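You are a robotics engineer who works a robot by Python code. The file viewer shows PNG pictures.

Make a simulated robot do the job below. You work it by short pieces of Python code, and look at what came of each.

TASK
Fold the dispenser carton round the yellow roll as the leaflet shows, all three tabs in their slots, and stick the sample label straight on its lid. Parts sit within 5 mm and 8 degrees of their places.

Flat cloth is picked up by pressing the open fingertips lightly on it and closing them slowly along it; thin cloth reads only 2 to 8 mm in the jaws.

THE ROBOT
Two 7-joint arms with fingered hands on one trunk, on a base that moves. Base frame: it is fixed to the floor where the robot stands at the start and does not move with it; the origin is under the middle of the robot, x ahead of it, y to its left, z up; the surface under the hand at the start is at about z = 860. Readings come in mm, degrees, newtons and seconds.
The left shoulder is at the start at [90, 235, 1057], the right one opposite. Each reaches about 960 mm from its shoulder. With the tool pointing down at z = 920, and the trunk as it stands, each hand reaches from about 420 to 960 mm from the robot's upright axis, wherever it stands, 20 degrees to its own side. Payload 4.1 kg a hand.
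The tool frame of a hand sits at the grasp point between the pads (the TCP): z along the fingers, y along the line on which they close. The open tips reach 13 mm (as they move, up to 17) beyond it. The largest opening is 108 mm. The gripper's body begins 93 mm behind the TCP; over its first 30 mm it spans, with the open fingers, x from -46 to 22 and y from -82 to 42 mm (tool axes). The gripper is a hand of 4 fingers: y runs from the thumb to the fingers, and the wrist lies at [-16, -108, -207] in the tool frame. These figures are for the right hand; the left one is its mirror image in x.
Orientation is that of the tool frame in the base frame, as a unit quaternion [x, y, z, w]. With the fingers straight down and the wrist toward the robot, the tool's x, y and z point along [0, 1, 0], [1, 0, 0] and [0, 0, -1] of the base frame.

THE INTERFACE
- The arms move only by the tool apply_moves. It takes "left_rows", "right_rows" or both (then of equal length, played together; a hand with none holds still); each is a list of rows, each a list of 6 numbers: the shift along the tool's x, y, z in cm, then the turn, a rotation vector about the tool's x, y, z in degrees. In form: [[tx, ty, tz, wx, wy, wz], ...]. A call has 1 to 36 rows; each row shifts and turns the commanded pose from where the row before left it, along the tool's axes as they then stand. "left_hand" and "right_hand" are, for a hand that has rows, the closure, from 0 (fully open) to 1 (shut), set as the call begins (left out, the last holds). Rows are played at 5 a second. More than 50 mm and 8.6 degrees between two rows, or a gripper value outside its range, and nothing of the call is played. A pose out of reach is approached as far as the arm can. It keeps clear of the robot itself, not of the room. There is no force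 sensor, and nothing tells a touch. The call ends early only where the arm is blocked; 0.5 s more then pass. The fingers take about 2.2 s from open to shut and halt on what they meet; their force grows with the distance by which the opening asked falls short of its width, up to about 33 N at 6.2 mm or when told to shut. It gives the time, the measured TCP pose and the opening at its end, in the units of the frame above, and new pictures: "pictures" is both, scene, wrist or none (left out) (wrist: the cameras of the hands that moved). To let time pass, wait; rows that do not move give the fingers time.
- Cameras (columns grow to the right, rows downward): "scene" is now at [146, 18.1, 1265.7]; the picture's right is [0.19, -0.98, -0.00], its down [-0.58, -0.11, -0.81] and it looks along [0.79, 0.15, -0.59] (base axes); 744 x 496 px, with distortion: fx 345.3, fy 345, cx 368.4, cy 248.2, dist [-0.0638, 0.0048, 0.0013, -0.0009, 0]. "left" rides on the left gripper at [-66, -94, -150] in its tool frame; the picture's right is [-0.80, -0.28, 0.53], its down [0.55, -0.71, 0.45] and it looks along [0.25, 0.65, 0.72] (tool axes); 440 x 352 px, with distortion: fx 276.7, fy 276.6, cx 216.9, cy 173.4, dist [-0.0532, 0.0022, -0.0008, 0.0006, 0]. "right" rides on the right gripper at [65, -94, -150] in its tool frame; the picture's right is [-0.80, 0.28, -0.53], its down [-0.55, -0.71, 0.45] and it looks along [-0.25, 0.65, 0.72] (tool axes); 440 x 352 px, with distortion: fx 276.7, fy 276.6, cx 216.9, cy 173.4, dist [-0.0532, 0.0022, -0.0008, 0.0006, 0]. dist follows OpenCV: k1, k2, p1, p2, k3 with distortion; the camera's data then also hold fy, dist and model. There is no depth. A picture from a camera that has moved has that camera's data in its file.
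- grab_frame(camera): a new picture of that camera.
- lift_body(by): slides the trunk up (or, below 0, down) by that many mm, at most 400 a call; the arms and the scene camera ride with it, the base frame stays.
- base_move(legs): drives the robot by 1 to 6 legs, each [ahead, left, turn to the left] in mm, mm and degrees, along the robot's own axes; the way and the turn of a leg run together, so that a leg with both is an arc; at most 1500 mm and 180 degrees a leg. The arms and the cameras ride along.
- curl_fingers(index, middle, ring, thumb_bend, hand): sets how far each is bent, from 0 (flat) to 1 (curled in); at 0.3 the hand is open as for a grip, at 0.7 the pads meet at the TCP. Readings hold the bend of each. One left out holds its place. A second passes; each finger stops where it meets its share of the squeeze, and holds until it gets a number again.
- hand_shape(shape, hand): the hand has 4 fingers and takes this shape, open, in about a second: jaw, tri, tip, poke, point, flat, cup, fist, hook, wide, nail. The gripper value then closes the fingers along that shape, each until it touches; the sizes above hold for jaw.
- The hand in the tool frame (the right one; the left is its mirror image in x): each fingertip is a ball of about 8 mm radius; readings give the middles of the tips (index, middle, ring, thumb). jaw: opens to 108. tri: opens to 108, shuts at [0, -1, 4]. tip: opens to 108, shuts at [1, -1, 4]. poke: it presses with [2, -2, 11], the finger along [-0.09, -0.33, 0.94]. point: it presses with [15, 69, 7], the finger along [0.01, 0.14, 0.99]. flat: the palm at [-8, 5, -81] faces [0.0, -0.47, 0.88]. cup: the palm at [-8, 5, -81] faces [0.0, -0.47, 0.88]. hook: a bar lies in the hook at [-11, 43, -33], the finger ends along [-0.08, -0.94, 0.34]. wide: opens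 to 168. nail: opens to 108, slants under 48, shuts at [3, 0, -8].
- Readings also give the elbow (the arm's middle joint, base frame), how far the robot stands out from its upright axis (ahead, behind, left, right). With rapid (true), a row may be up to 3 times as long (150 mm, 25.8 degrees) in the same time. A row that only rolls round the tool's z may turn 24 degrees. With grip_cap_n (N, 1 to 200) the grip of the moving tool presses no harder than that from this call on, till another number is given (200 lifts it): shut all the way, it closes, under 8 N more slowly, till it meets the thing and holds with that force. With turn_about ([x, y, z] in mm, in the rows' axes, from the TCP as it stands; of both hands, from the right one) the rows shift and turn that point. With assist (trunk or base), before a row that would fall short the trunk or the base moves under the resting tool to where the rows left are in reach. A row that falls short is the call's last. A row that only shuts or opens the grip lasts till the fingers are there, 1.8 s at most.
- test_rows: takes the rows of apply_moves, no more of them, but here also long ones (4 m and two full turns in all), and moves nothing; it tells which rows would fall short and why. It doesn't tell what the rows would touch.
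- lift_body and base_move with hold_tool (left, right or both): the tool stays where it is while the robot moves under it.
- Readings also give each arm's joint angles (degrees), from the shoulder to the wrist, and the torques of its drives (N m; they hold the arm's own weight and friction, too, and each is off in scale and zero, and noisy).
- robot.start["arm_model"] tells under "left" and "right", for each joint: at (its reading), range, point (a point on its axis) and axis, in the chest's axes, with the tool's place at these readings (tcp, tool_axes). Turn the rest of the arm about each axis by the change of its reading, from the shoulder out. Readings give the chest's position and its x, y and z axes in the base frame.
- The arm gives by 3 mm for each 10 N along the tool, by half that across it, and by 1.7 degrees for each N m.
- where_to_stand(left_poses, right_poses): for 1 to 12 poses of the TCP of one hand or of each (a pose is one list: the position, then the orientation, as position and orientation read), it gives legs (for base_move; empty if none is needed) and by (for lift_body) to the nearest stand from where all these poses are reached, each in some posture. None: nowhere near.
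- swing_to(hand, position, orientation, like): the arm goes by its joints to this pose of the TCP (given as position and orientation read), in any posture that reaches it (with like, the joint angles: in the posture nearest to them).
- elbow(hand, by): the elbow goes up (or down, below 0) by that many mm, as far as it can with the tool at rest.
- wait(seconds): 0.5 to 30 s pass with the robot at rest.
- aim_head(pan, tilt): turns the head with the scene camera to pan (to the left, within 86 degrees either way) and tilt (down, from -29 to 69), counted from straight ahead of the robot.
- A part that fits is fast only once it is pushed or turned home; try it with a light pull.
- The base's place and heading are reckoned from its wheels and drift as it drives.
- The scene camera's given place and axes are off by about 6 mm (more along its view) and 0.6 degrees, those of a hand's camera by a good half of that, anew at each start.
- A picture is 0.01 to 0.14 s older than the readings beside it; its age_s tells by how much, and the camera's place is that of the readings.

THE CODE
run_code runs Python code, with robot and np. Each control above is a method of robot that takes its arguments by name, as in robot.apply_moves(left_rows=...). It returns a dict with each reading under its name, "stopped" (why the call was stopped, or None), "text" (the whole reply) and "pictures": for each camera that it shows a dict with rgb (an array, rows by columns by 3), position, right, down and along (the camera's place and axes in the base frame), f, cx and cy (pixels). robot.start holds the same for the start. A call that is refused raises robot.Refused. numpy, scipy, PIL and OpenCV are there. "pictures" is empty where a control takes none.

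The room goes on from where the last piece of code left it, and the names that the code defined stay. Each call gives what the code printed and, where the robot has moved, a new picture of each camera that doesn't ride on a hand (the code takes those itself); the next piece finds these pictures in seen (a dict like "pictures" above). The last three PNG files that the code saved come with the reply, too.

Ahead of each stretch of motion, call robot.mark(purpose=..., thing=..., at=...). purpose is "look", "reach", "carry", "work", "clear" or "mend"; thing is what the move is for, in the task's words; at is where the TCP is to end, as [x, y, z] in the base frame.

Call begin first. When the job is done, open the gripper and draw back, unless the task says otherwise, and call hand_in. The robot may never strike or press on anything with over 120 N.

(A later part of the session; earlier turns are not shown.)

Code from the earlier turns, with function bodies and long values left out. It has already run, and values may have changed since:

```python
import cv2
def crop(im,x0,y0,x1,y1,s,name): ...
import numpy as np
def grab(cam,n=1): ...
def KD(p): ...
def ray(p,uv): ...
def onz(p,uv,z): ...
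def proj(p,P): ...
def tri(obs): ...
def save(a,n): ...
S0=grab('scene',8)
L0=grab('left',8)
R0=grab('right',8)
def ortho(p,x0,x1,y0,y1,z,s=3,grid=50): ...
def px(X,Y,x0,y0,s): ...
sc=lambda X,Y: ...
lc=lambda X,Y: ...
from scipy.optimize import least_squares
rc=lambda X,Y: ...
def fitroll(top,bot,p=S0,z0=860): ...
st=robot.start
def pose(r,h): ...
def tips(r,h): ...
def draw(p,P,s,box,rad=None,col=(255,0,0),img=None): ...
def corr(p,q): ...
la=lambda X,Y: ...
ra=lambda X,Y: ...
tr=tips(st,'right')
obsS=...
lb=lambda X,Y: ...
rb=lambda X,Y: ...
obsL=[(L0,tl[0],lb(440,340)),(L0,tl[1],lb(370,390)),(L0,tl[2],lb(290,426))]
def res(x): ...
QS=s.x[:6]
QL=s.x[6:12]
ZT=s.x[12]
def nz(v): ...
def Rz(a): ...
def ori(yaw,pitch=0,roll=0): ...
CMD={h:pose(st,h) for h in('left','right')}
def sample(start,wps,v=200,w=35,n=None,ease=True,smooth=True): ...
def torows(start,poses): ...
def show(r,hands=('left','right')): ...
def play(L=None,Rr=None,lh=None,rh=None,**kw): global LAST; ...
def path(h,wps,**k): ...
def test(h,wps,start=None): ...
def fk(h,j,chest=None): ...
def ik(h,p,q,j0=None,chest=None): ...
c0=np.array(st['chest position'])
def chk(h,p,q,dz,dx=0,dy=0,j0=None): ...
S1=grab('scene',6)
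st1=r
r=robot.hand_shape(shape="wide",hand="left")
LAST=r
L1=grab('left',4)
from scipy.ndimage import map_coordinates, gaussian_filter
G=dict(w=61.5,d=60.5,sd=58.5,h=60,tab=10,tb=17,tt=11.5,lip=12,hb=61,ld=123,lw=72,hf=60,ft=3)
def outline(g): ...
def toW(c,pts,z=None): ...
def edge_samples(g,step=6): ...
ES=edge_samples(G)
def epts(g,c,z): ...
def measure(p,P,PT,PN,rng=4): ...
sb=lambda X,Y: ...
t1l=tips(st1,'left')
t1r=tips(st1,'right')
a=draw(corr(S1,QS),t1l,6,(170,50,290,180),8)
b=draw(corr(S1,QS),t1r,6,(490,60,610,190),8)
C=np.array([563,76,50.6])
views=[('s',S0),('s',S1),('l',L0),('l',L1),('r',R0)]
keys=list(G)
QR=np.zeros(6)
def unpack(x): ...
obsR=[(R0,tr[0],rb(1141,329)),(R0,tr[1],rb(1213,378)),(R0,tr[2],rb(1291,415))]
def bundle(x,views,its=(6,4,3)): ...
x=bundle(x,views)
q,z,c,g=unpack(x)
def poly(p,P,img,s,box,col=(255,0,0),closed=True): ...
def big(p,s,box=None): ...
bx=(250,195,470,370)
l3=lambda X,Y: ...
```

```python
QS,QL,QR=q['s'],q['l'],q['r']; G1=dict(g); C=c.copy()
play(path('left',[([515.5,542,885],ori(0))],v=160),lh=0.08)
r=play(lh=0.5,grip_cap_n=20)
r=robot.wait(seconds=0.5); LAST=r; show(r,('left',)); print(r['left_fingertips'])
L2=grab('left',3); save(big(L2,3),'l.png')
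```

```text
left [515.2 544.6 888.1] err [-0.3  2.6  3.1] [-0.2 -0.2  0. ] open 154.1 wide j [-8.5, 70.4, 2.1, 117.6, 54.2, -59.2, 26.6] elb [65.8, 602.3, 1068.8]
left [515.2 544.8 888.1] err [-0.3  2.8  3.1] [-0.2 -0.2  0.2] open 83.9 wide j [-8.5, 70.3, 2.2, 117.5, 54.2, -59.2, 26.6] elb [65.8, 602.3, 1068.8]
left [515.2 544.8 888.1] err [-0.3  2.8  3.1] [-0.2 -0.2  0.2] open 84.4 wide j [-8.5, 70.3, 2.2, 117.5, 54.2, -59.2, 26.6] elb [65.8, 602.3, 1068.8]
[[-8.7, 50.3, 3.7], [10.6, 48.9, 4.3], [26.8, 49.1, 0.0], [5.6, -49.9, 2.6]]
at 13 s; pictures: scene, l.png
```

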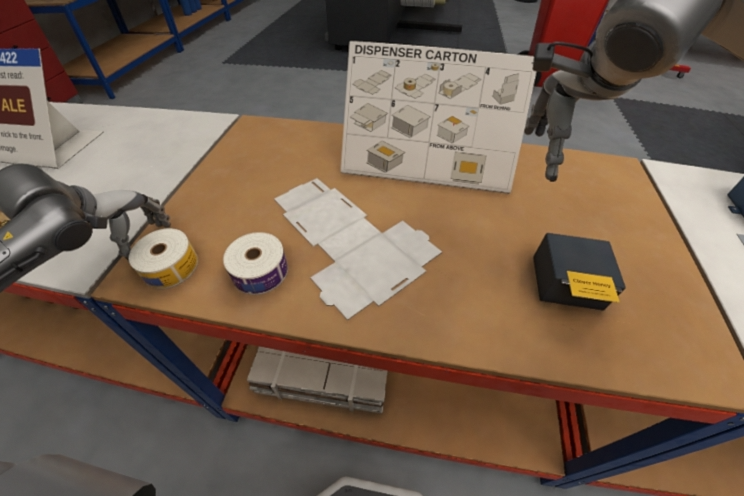

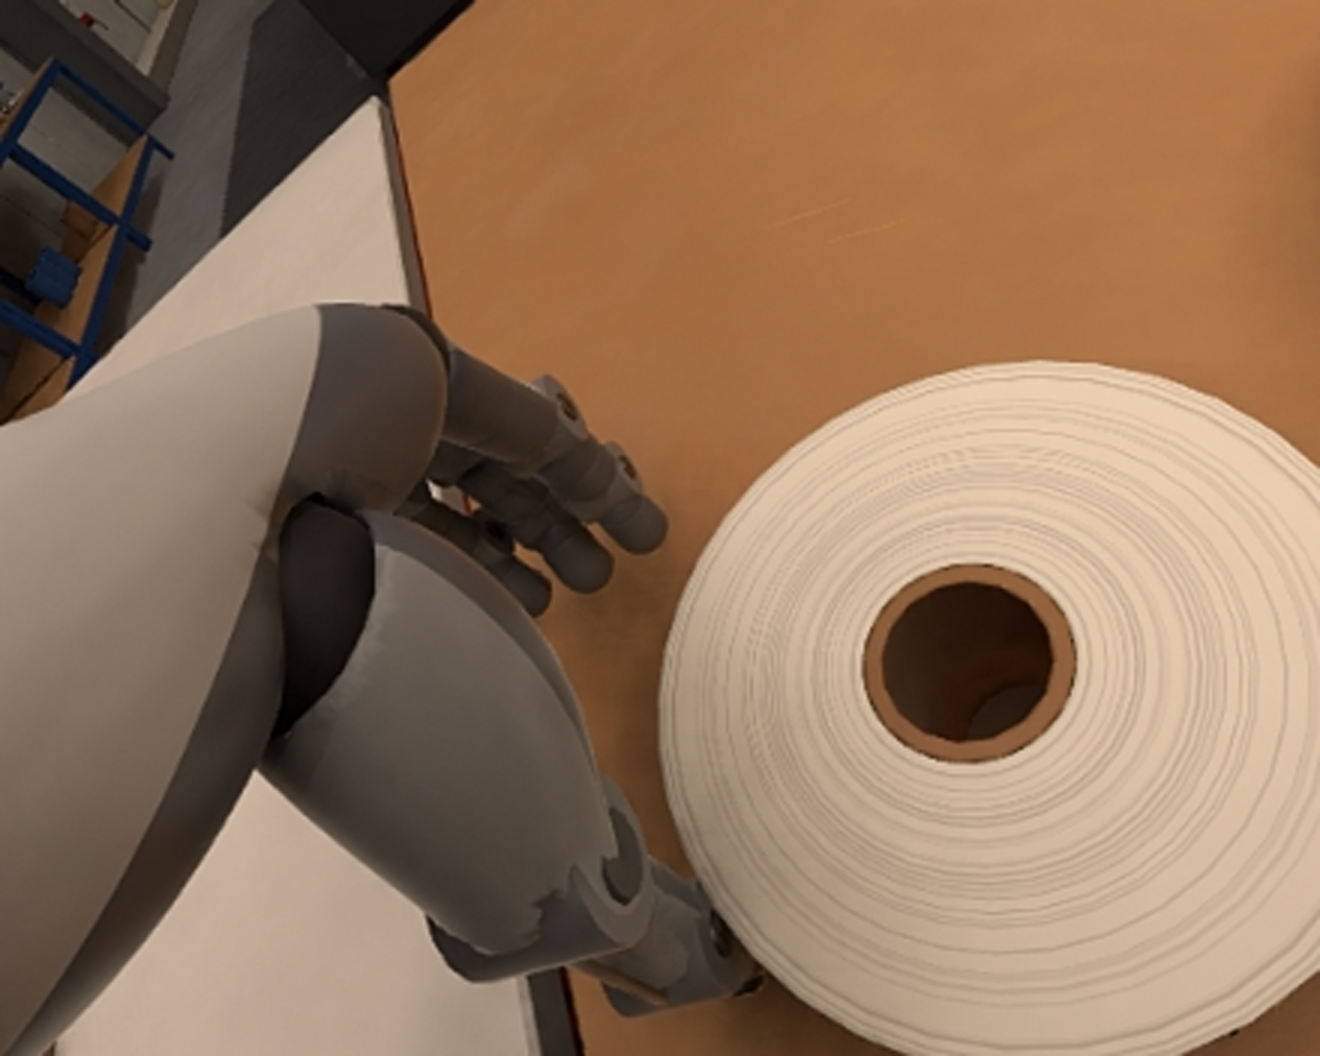

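```python
L2c=corr(L2,QL); S3=grab('scene',4); S3c=corr(S3,QS)
top=[l3(*a) for a in [(1040,360),(900,385),(780,455),(690,580),(659,720),(690,870),(790,990),(900,1052),(1200,390),(1310,455)]]
for zz in(908,912,916):
    a=onz(L2c,top,zz); s=least_squares(lambda q:np.hypot(a[:,0]-q[0],a[:,1]-q[1])-q[2],[515,500,55]); print(zz,s.x.round(1),np.abs(s.fun).max().round(2),onz(L2c,l3(970,662),zz).round(1))
print(onz(S3c,(158.5,248),912), tri([(L2c,l3(970,662)),(S3c,(158.5,248))]))
print(tips(LAST,'left').round(1))
bx=(60,170,230,310); save(draw(S3c,tips(LAST,'left'),7,bx,8),'a.png')
print(LAST['text'])
```

```text
908 [478.3 482.1  57.8] 0.52 [[477.1 481.7 908. ]]
912 [476.5 482.   56. ] 0.5 [[475.4 481.6 912. ]]
916 [474.8 481.9  54.3] 0.48 [[473.7 481.5 916. ]]
[[481.54419218 484.24593654 912.        ]] (array([476.55271854, 480.9124678 , 915.23856535]), [np.float64(2.4), np.float64(2.4)])
[[565.5 536.2 884.6]
 [564.1 555.5 883.9]
 [564.2 571.7 888.2]
 [465.3 550.3 885.3]]
time_s: 12.7
left_position: [515.2, 544.8, 888.1]
left_orientation: [0.706, 0.708, 0.0, 0.002]
left_opening: 84.4
left_shape: wide
left_bend: [0.39, 0.39, 0.39, 0.38]
left_fingertips: [[-8.7, 50.3, 3.7], [10.6, 48.9, 4.3], [26.8, 49.1, 0.0], [5.6, -49.9, 2.6]]
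left_joint angles: [-8.5, 70.3, 2.2, 117.5, 54.2, -59.2, 26.6]
left_joint torques: [8.1, 18.04, 9.51, 2.71, -1.28, 0.51, -0.09]
left_elbow: [65.8, 602.3, 1068.8]
right_position: [636.0, -157.2, 1107.5]
right_orientation: [0.708, 0.707, -0.001, 0.0]
right_opening: 108.0
right_shape: jaw
right_bend: [0.3, 0.3, 0.3, 0.3]
right_fingertips: [[8.8, 61.4, 3.8], [-9.6, 61.5, 3.8], [-27.8, 62.0, 0.6], [-7.0, -60.4, 2.1]]
right_joint angles: [78.6, 58.8, -51.2, 103.0, -114.6, 88.0, -122.6]
right_joint torques: [21.8, 8.9, 10.41, -0.57, 0.04, -0.42, 0.0]
right_elbow: [390.8, -470.4, 1244.7]
trunk travel left (down, up): [-710.0, 230.0]
robot x, y, heading: [3.5, -2.6, -0.0]
stands out: [718.0, 289.0, 681.0, 547.0]
chest position: [3.8, 1.9, 1200.8]
chest axes: [[1.0, 0.0, -0.0033], [0.0, 1.0, -0.0011], [0.0033, 0.0011, 1.0]]
head pan, tilt: [11.1, 48.9]
at 13 s; pictures: a.png
```

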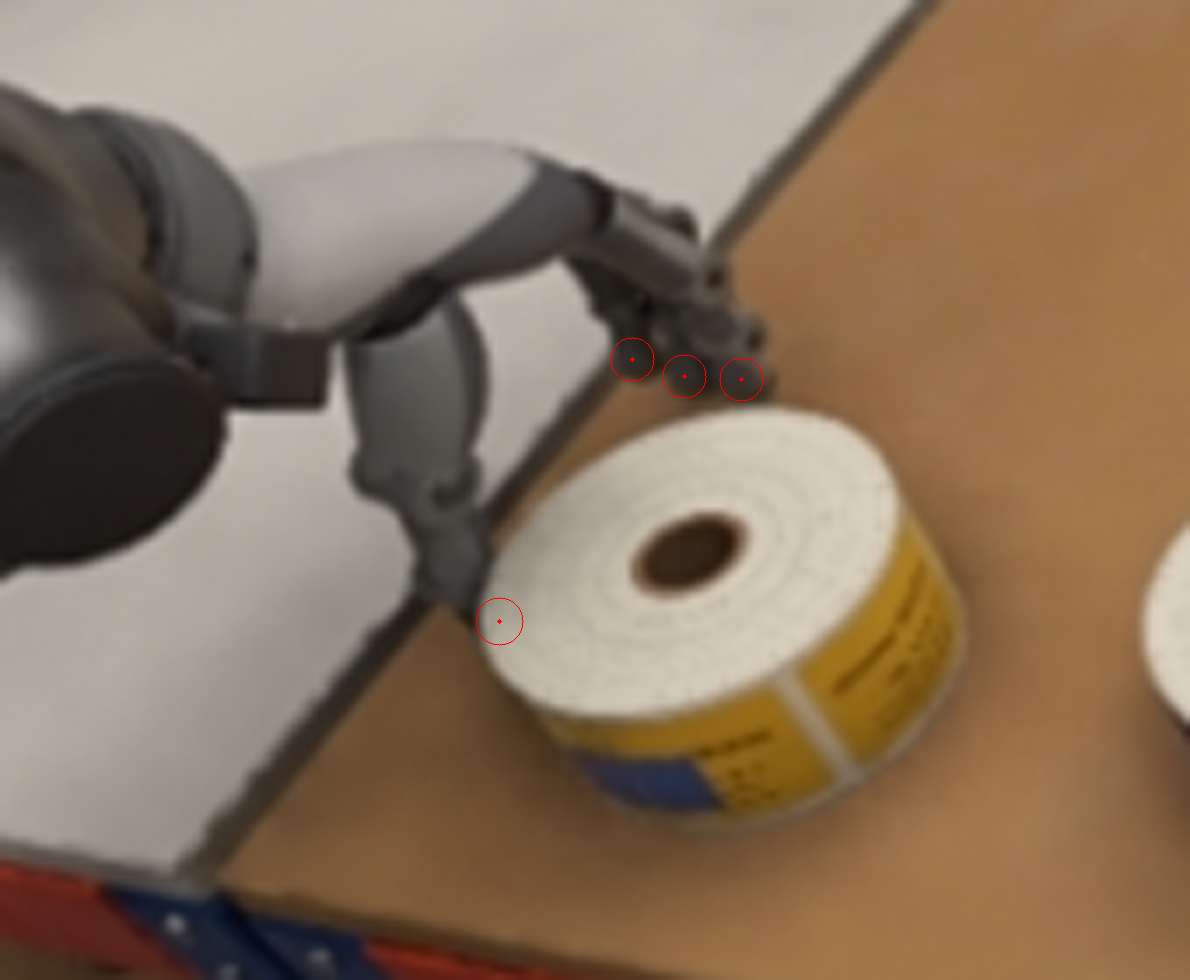

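```python
a=onz(L2c,[l3(882,662),l3(1052,662),l3(968,582),l3(966,742)],913); print('core ID',np.linalg.norm(a[0]-a[1]),np.linalg.norm(a[2]-a[3]))
robot.mark(purpose="mend",thing="yellow roll",at=[445,482,900])
play(path('left',[([512,546,935],ori(0)),([480,515,960],ori(0))],v=160))
r=robot.hand_shape(shape="tip",hand="left"); LAST=r; print(r['left_fingertips'])
r=play(path('left',[([444,480,935],ori(0))],v=70),lh=1-52/108); print(r['left_fingertips'],r['left_bend'])
L3=grab('left',3); L3c=corr(L3,QL); save(draw(L3c,tips(LAST,'left'),3,(0,0,440,352),8),'l.png')
S3=grab('scene',4); S3c=corr(S3,QS); bx=(60,150,230,310); save(draw(S3c,tips(LAST,'left'),6,bx,8),'a.png')
```

```text
core ID 25.57231527472485 25.756205856494095
left [478.9 514.4 964. ] err [-1.1 -0.6  4. ] [-0.1 -0.2  0.2] open 84.4 wide j [-16.0, 75.2, 14.9, 129.4, 59.3, -65.8, 33.1] elb [38.8, 612.3, 1110.7]
[[-0.5, 59.0, 3.5], [9.3, -4.3, -50.0], [26.8, -8.6, -55.0], [7.2, -61.1, 2.4]]
left [441.8 479.2 934.8] err [-2.2 -0.8 -0.2] [-0.2 -0.2  0.2] open 45.9 tip j [-21.2, 70.7, 13.8, 137.2, 51.3, -66.9, 37.3] elb [8.4, 599.8, 1085.5]
[[-1.3, 27.5, 3.9], [9.1, -3.5, -52.0], [27.1, -6.9, -61.2], [3.2, -30.4, 3.4]] [0.56, 0.94, 0.96, 0.52]
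at 17 s; pictures: scene, l.png, a.png
```

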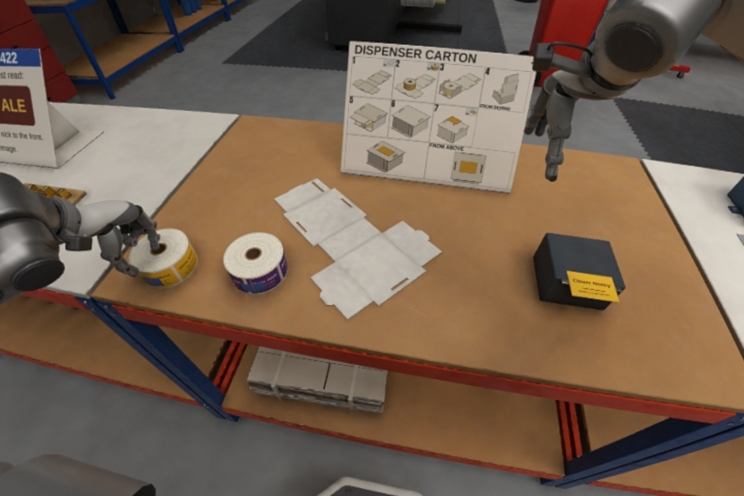

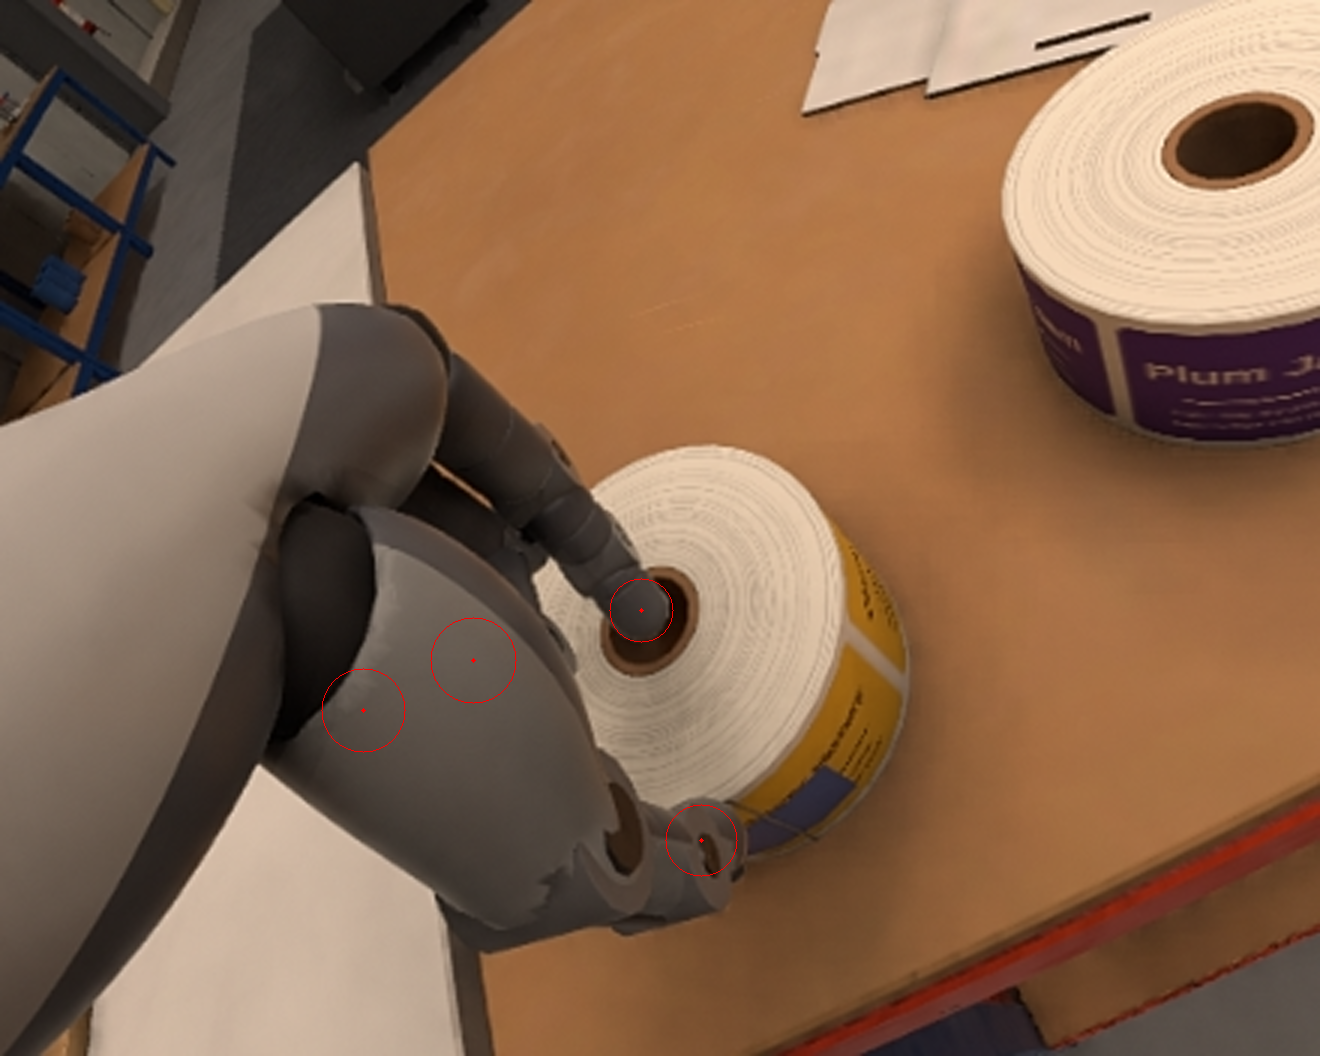

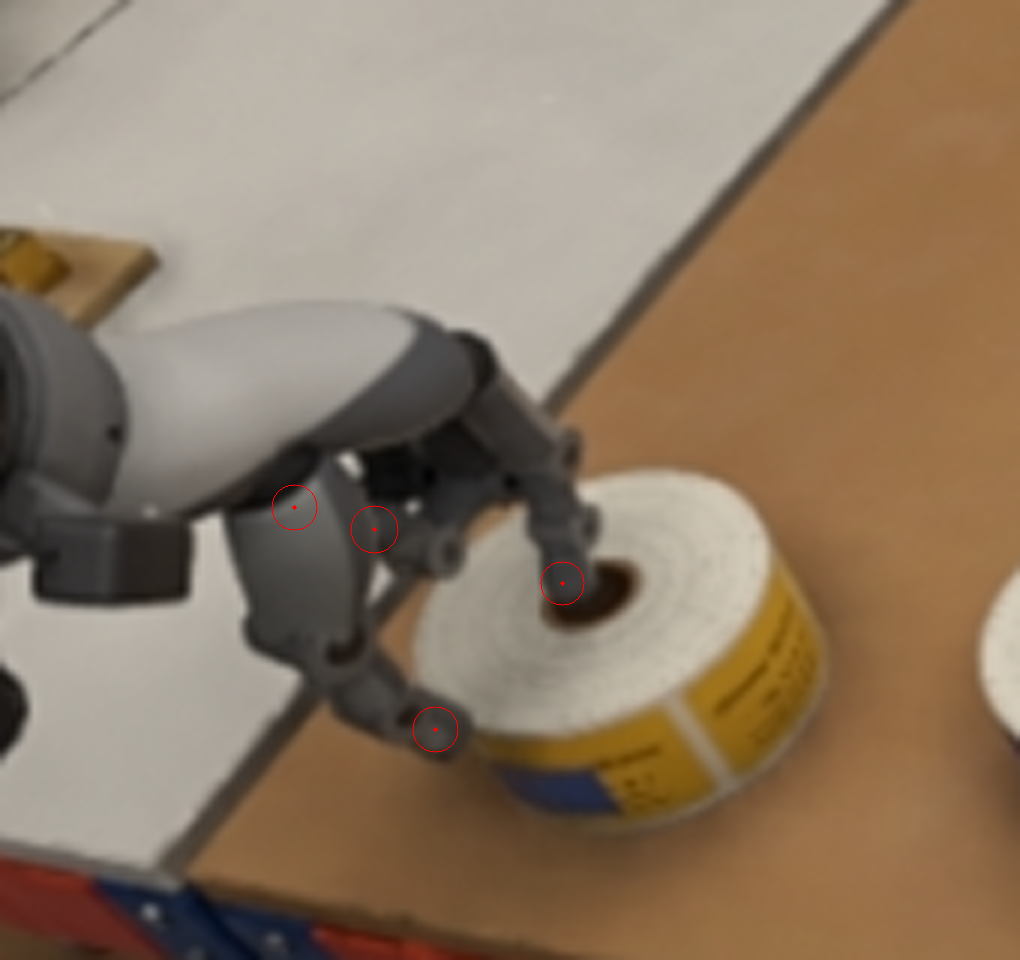

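```python
print(tri([(L3c,l3(650,621)),(L2c,l3(970,662))]), onz(L3c,l3(650,621),913))
top=[l3(*a) for a in [(710,445),(640,462),(595,490),(780,470),(825,530),(843,610),(820,700),(770,765),(720,798),(670,808)]]
for zz in(911,913,915):
    a=onz(L3c,top,zz); s=least_squares(lambda q:np.hypot(a[:,0]-q[0],a[:,1]-q[1])-q[2],[475,480,55]); print(zz,s.x.round(1),np.abs(s.fun).max().round(2))
print(tips(LAST,'left').round(1))
print(tri([(L3c,l3(1237,140)),(corr(S1,QS),sb(506,508))]))
```

```text
(array([472.26504242, 481.09237497, 920.36060633]), [np.float64(0.4), np.float64(0.4)]) [[478.06661233 483.88943599 913.        ]]
911 [480.1 483.3  54.2] 2.05
913 [478.7 482.5  53.6] 2.03
915 [477.2 481.7  53. ] 2.0
[[469.3 478.  931. ]
 [438.1 488.4 986.8]
 [434.7 506.5 995.9]
 [411.4 482.3 931.3]]
(array([500.84823899, 297.74990583, 915.00478946]), [np.float64(0.3), np.float64(0.3)])
at 17 s; pictures: none, as the robot has not moved
```

```python
r=play(path('left',[([444,484,930],ori(0))],n=3),lh=0.43); print(tips(r,'left').round(1))
r=play(path('left',[([444,484,903],ori(0))],v=50)); print(tips(r,'left').round(1),r['left_fingertips'])
L3=grab('left',3); L3c=corr(L3,QL); save(draw(L3c,tips(LAST,'left'),3,(0,0,440,352),8),'l.png')
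```

```text
left [442.3 482.4 930.4] err [-1.7 -1.6  0.4] [-0.2 -0.2  0.2] open 62.2 tip j [-21.6, 70.3, 13.7, 136.6, 51.2, -66.2, 36.6] elb [9.8, 598.4, 1083.9]
[[480.3 483.1 926.8]
 [438.2 492.9 981.5]
 [435.1 509.7 990.6]
 [402.9 486.  927.3]]
left [444.6 481.2 923.9] err [ 0.6 -2.8 20.9] [ 0.2 -3.5 -0.1] open 62.0 tip j [-22.2, 67.3, 12.2, 136.0, 46.4, -63.1, 35.4] elb [0.6, 593.1, 1066.4]
[[481.  483.  923.1]
 [437.6 491.4 974.7]
 [434.  508.1 983.8]
 [405.5 485.  918.5]] [[1.8, 36.3, 3.0], [10.4, -3.9, -51.1], [27.1, -7.0, -60.3], [3.7, -39.4, 3.0]]
at 19 s; pictures: scene, l.png
```

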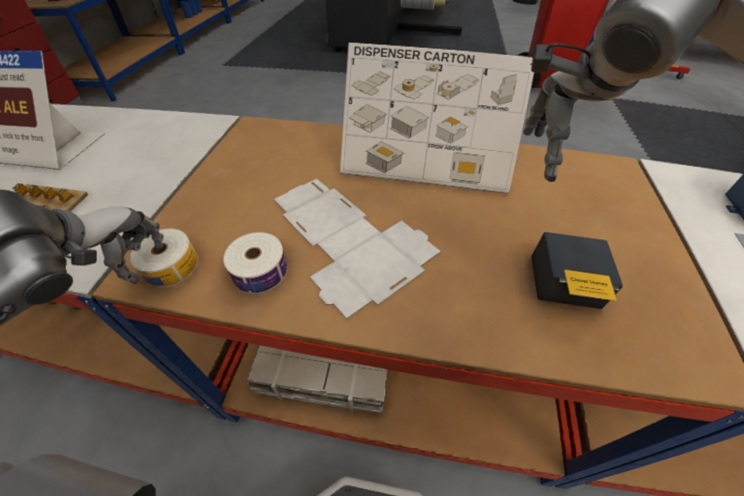

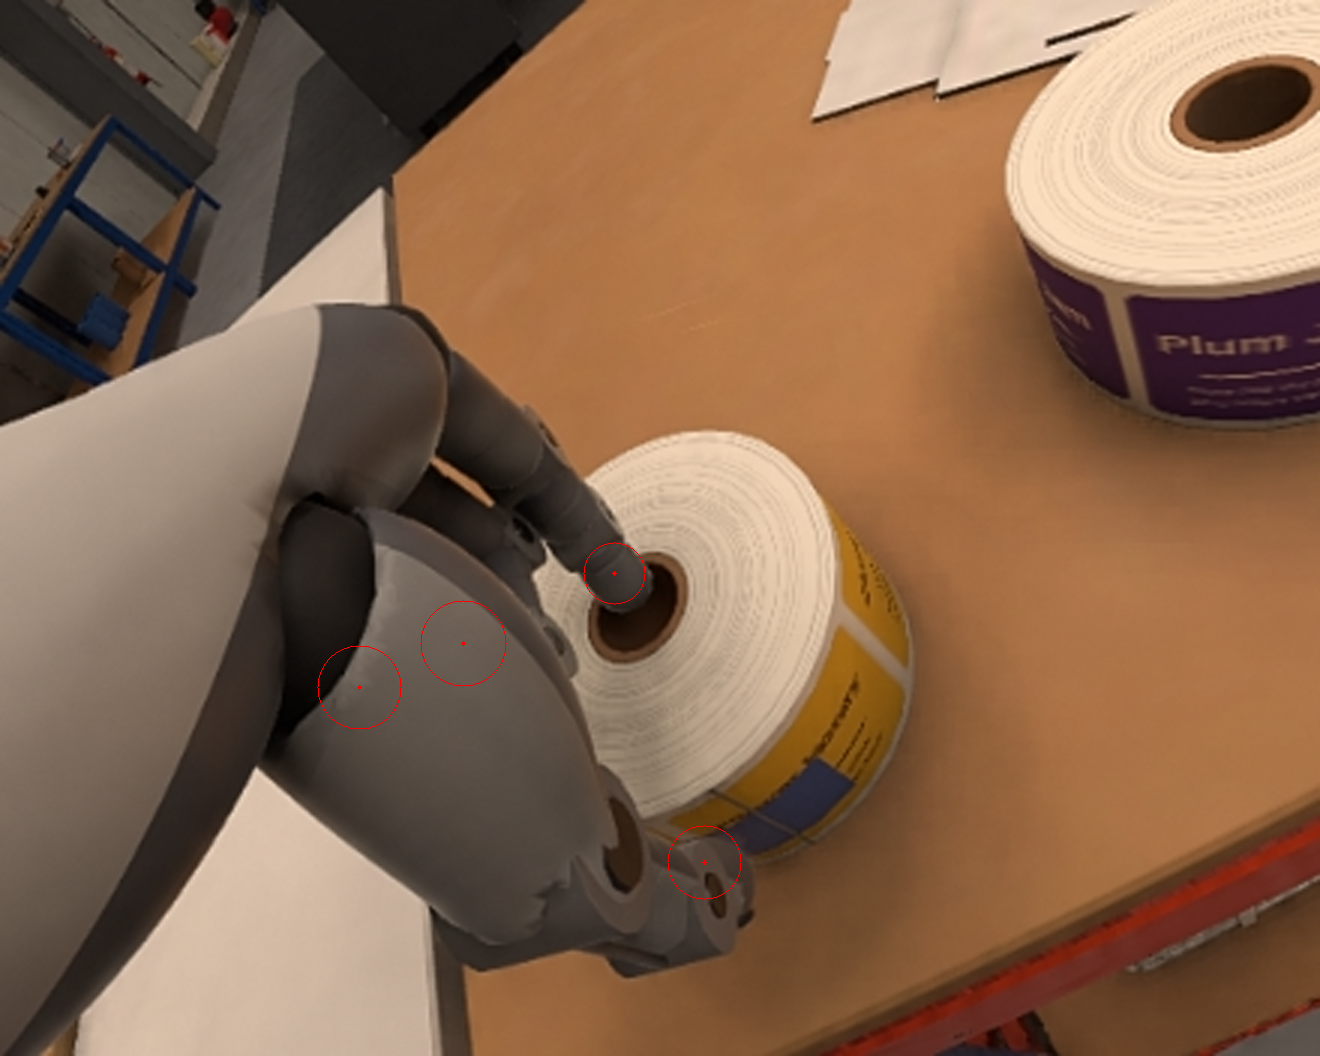

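```python
robot.mark(purpose="mend",thing="yellow roll",at=[476,472,897])
play(path('left',[([450,482,935],ori(0)),([474,473,945],ori(0))],v=100))
r=robot.hand_shape(shape="wide",hand="left"); LAST=r; show(r,('left',)); print(r['left_fingertips'])
L4=grab('left',3); L4c=corr(L4,QL); save(draw(L4c,tips(LAST,'left'),3,(0,0,440,352),8),'l.png')
def az(p,uv,cen,z=890):
    d=ray(p,uv)[0];o=p['position']; a=d[:2]@d[:2]; b=2*d[:2]@(o[:2]-cen); c=(o[:2]-cen)@(o[:2]-cen)-55.5**2
    t=(-b-np.sqrt(b*b-4*a*c))/2/a; X=o+t*d; return np.degrees(np.arctan2(X[1]-cen[1],X[0]-cen[0])).round(),X[2].round()
print(az(corr(S1,QS),sb(314,508),np.array([516,550])), az(corr(L1,QL),l3(992,830),np.array([515.5,550])),az(L3c,l3(873,655),np.array([476.5,482])))
```

```text
left [473.6 473.1 944.8] err [-0.4  0.1 -0.2] [-0.1 -0.1  0.2] open 63.8 tip j [-13.6, 73.2, 8.6, 134.4, 52.5, -67.8, 39.3] elb [46.5, 605.5, 1092.0]
left [473.5 473.  944.7] err [-0.5 -0.  -0.3] [ 0.  -0.2  0. ] open 155.3 wide j [-13.7, 73.1, 8.7, 134.4, 52.4, -67.7, 39.2] elb [44.4, 609.7, 1093.5]
[[-7.7, 90.6, -18.1], [10.0, 87.4, -17.1], [28.2, 83.9, -18.2], [10.6, -83.7, -9.2]]
(np.float64(-123.0), np.float64(886.0)) (np.float64(-125.0), np.float64(893.0)) (np.float64(-130.0), np.float64(892.0))
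at 22 s; pictures: scene, l.png
```

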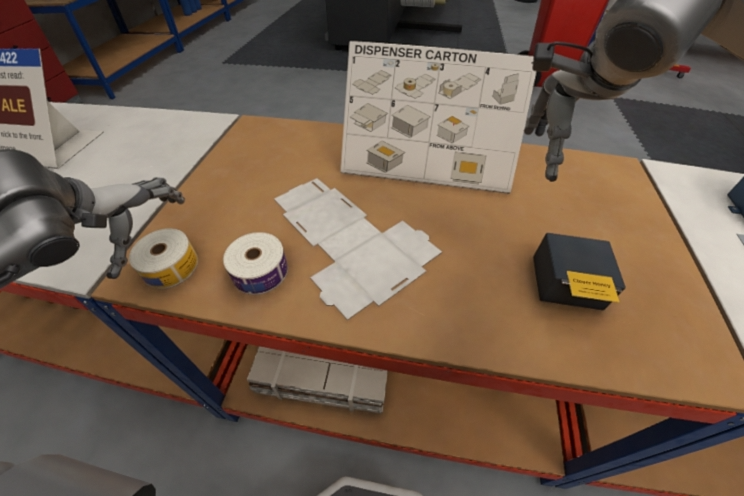

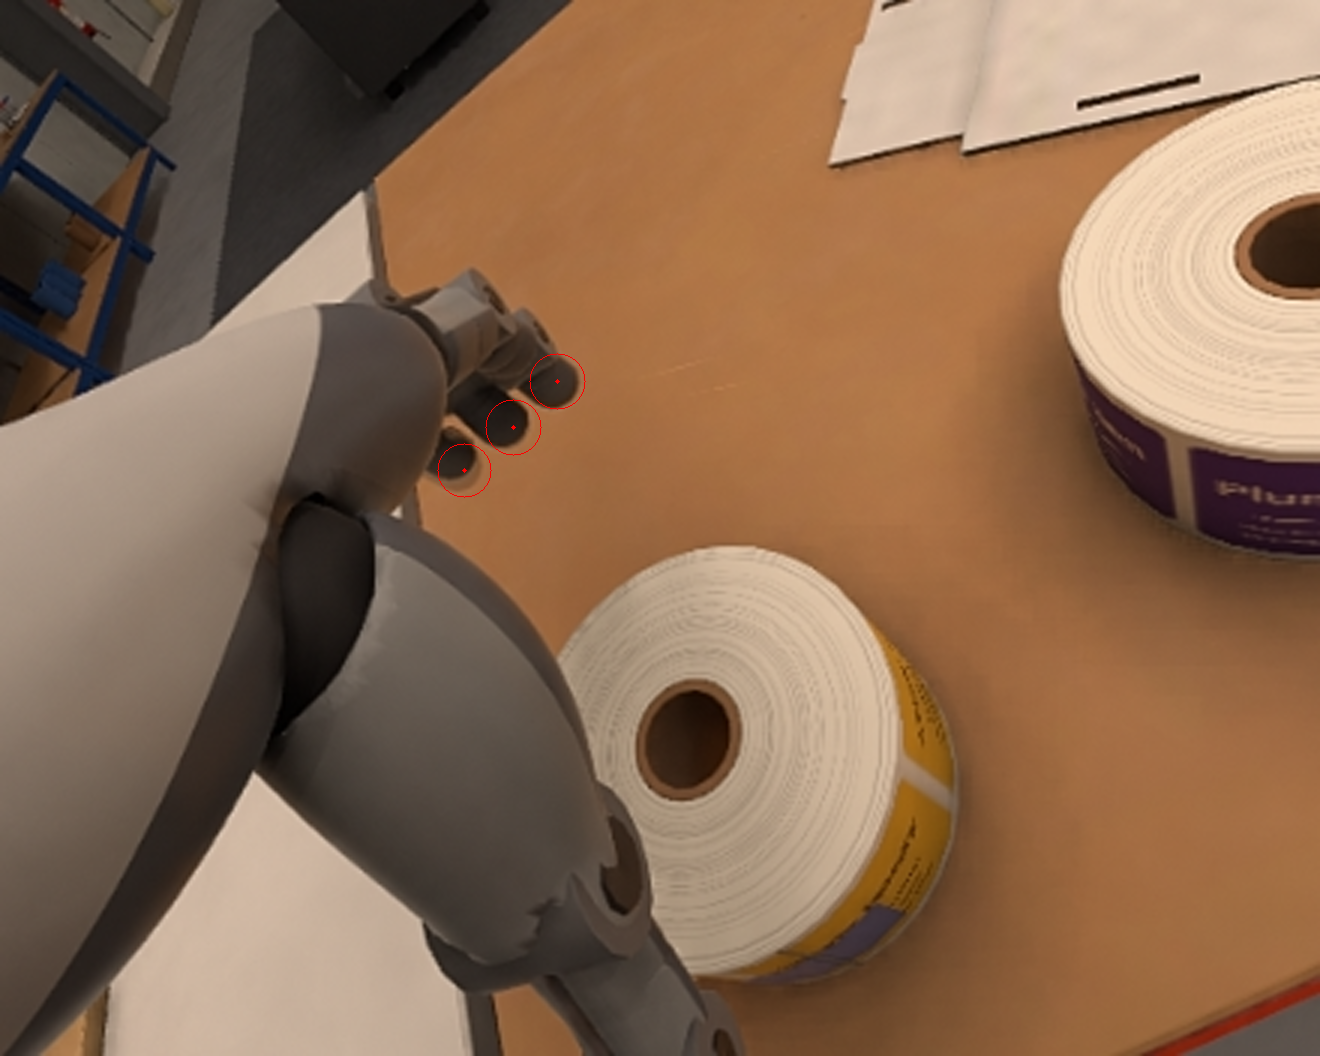

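```python
print(onz(L4c,l3(688,739),915))
r=play(path('left',[([476.5,472.5,897],ori(0))],v=70),lh=1-120/168,grip_cap_n=6); print(r['left_fingertips'],tips(r,'left').round(1))
L4=grab('left',3); L4c=corr(L4,QL); save(draw(L4c,tips(LAST,'left'),3,(0,0,440,352),8),'l.png')
S3=grab('scene',4); S3c=corr(S3,QS); bx=(60,160,230,310); save(draw(S3c,tips(LAST,'left'),7,bx,8),'a.png')
```

```text
[[475.27511047 483.80890184 915.        ]]
left [473.8 470.7 898.3] err [-2.7 -1.8  1.3] [ 0.  -0.2  0.2] open 125.4 wide j [-13.4, 68.8, 2.3, 132.1, 45.5, -65.0, 38.2] elb [40.1, 598.7, 1059.7]
[[-8.1, 65.8, -0.3], [10.6, 67.5, 1.2], [27.7, 67.8, -2.6], [9.2, -71.1, -3.8]] [[539.6 462.8 898.8]
 [541.3 481.5 897.3]
 [541.5 498.6 901.1]
 [402.7 479.7 901.9]]
at 23 s; pictures: scene, l.png, a.png
```

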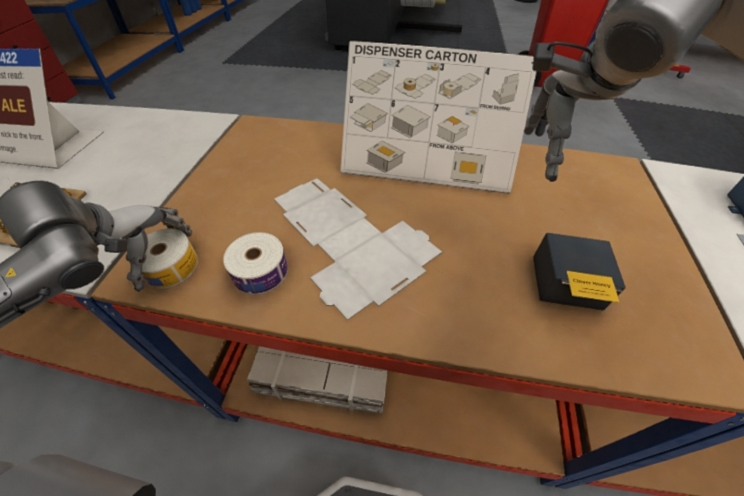

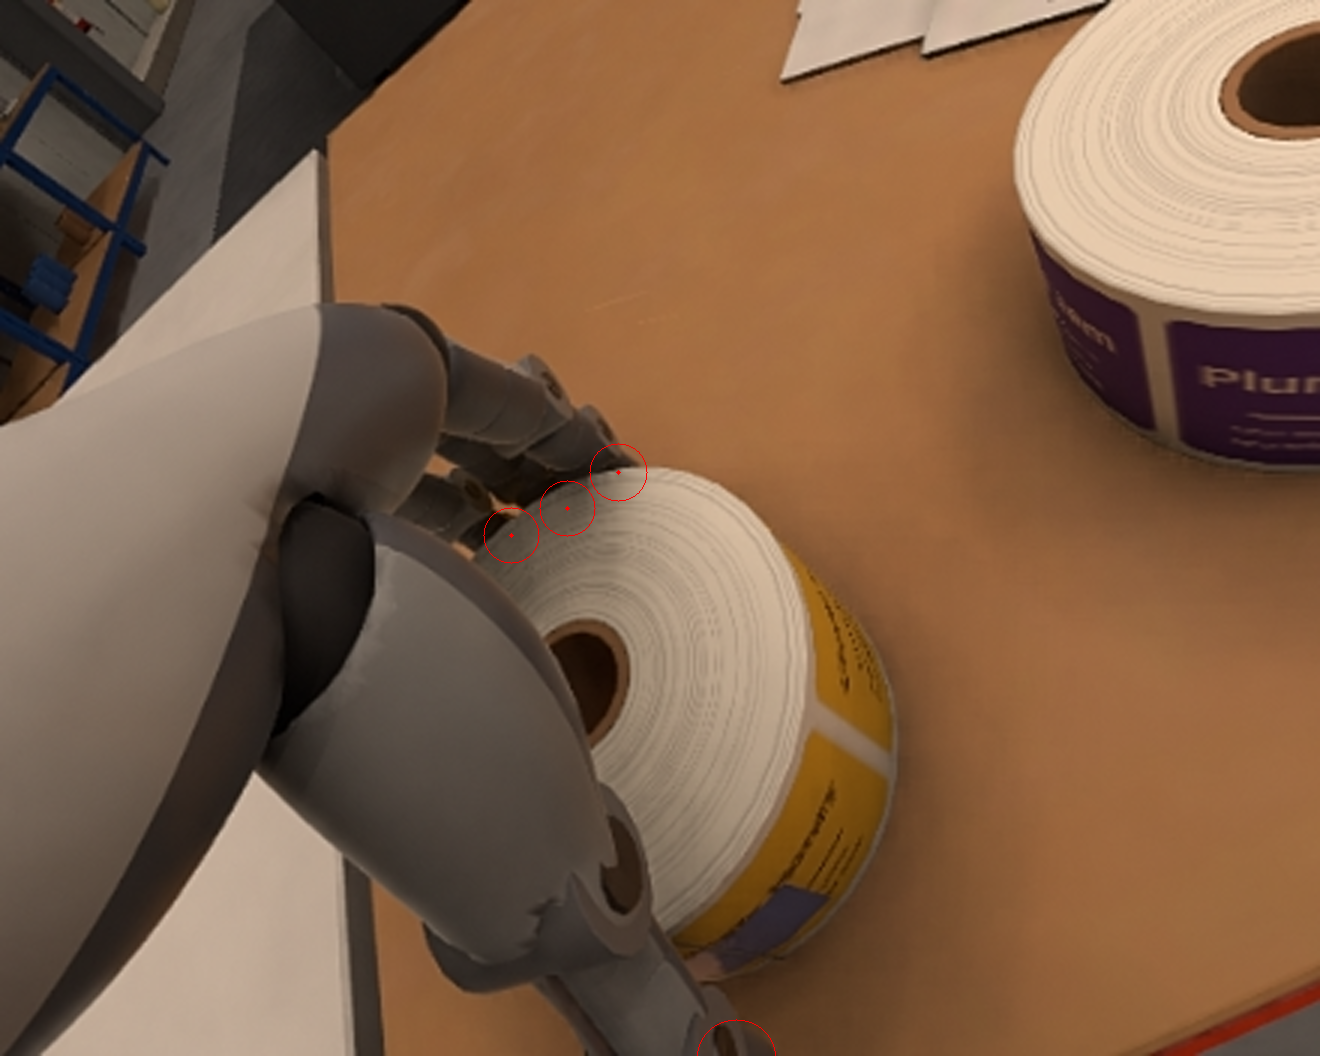

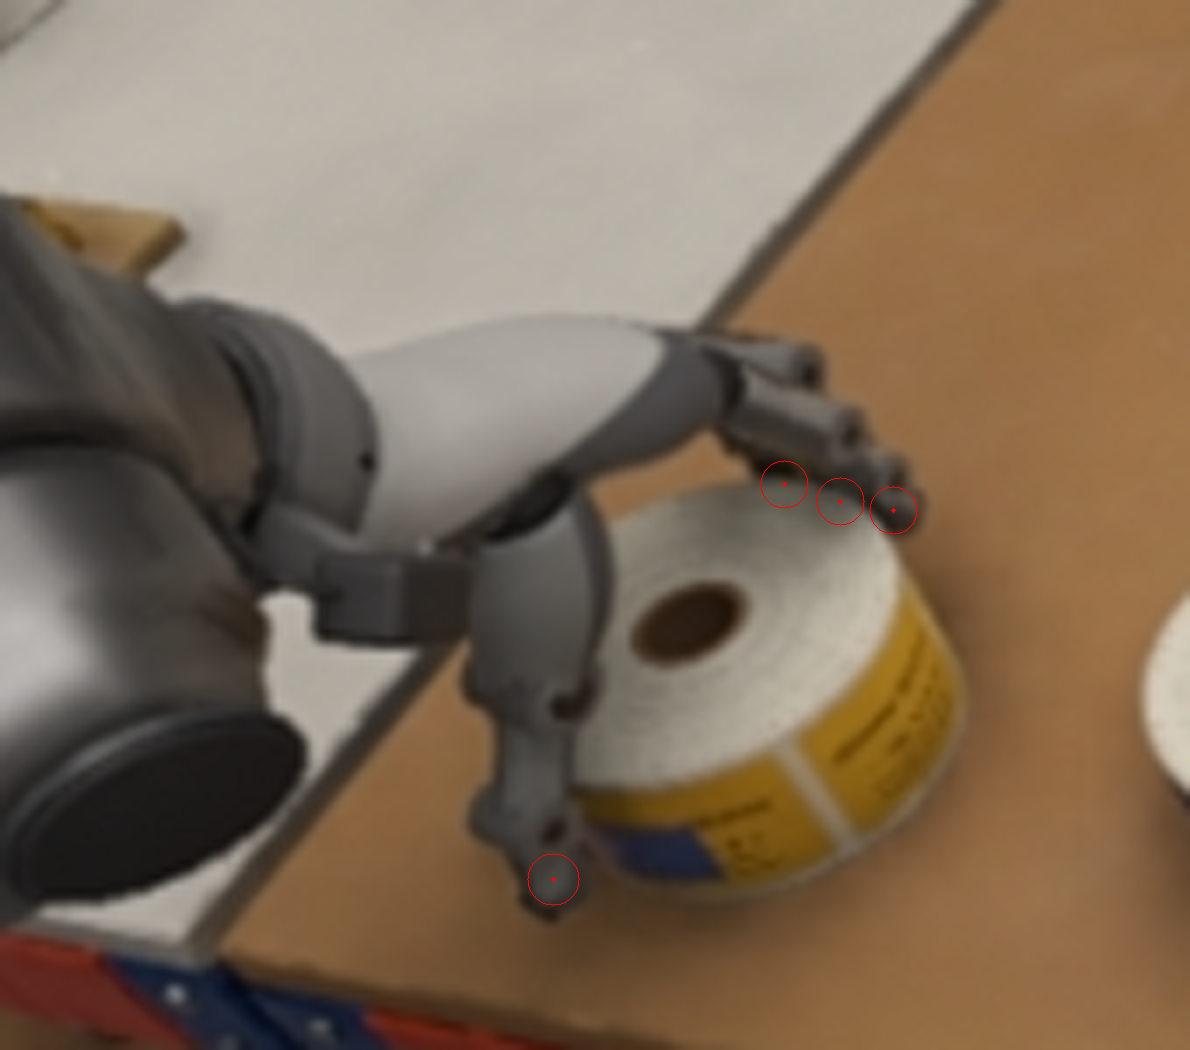

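```python
r=play(lh=1-102/168,grip_cap_n=6); print(r['left_fingertips'],tips(r,'left').round(1))
L5=grab('left',3); L5c=corr(L5,QL); save(draw(L5c,tips(LAST,'left'),3,(0,0,440,352),8),'l.png')
S3=grab('scene',4); S3c=corr(S3,QS); bx=(60,160,230,310); save(draw(S3c,tips(LAST,'left'),7,bx,8),'a.png')
print(r['left_joint torques'])
```

```text
left [474.  472.1 899.1] err [-2.5 -0.4  2.1] [-0.1 -0.2  0. ] open 104.4 wide j [-13.4, 68.8, 2.4, 132.0, 45.4, -64.8, 38.2] elb [40.1, 598.7, 1059.7]
[[-9.1, 63.5, 2.9], [10.3, 62.2, 4.7], [27.1, 59.9, -0.4], [6.4, -59.8, 1.9]] [[537.5 463.  896.5]
 [536.2 482.4 894.6]
 [533.9 499.2 899.7]
 [414.2 478.5 896.9]]
[5.29, 15.5, 8.57, 2.74, -1.44, 0.12, -0.2]
at 25 s; pictures: scene, l.png, a.png
```

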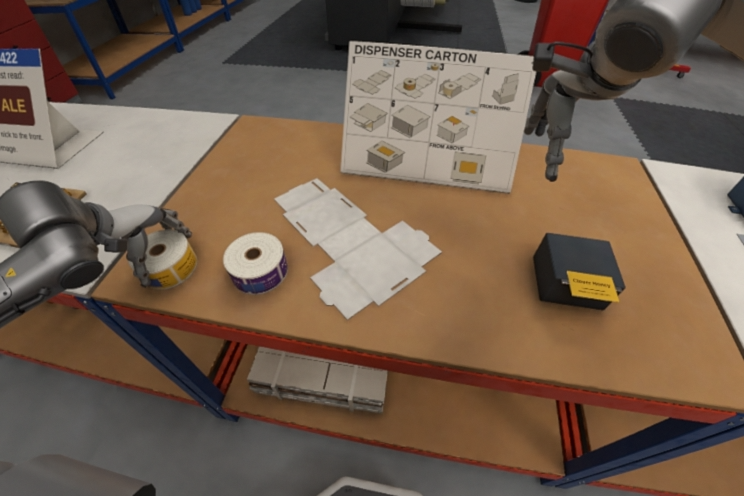

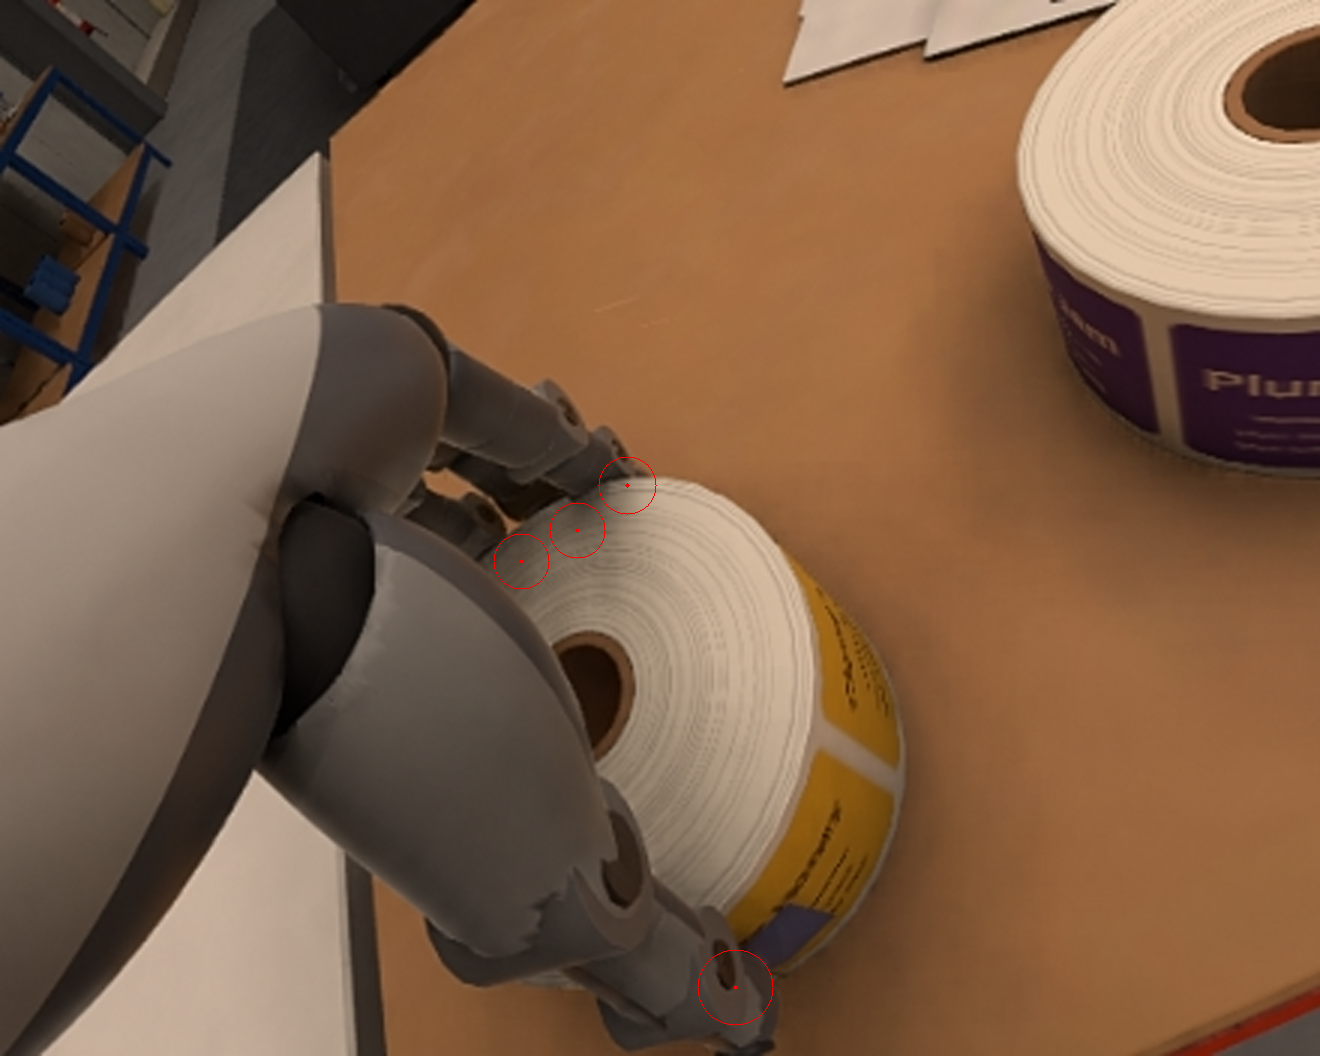

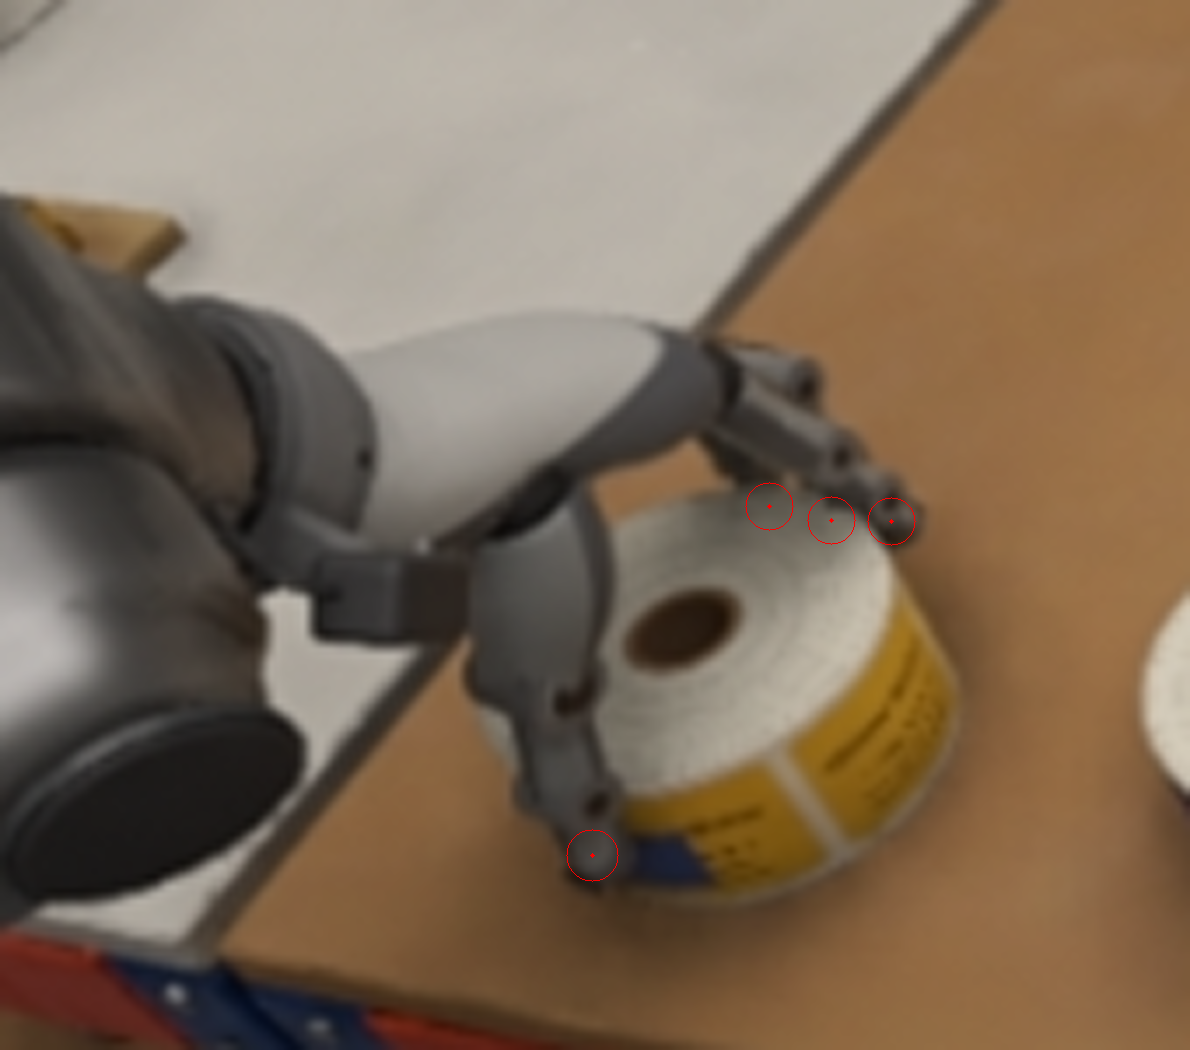

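```python
robot.mark(purpose="carry",thing="yellow roll",at=[555,70,900])
r=play([CMD['left']]*3,lh=1-96/168,grip_cap_n=11); print(r['left_fingertips'])
if r['left_opening']>100:
    r=play(path('left',[([476.5,472.5,912],ori(0))],n=3)); print(r['left_fingertips']);print(r['left_joint torques'])
L6=grab('left',3); L6c=corr(L6,QL); save(draw(L6c,tips(LAST,'left'),3,(0,0,440,352),8),'l.png')
S3=grab('scene',4); S3c=corr(S3,QS); bx=(60,160,230,310); save(draw(S3c,tips(LAST,'left'),7,bx,8),'a.png')
```

```text
left [473.4 470.9 899.2] err [-3.1 -1.6  2.2] [-0.1 -0.1  0. ] open 108.6 wide j [-13.3, 69.0, 2.4, 132.0, 45.8, -65.1, 38.3] elb [40.7, 595.5, 1067.5]
[[-8.8, 60.8, 4.1], [10.2, 60.4, 3.6], [28.2, 59.5, 0.8], [8.6, -61.4, 1.1]]
left [473.6 472.  912.1] err [-2.9 -0.5  0.1] [-0.2  0.   0. ] open 104.7 wide j [-13.6, 70.2, 4.2, 132.9, 47.7, -65.7, 38.6] elb [42.2, 596.3, 1073.4]
[[-7.9, 57.4, 4.7], [10.2, 60.4, 3.6], [28.0, 60.2, 1.2], [7.2, -58.0, 2.9]]
[8.64, 17.44, 10.41, 3.38, -1.76, 0.69, -0.05]
at 27 s; pictures: scene, l.png, a.png
```

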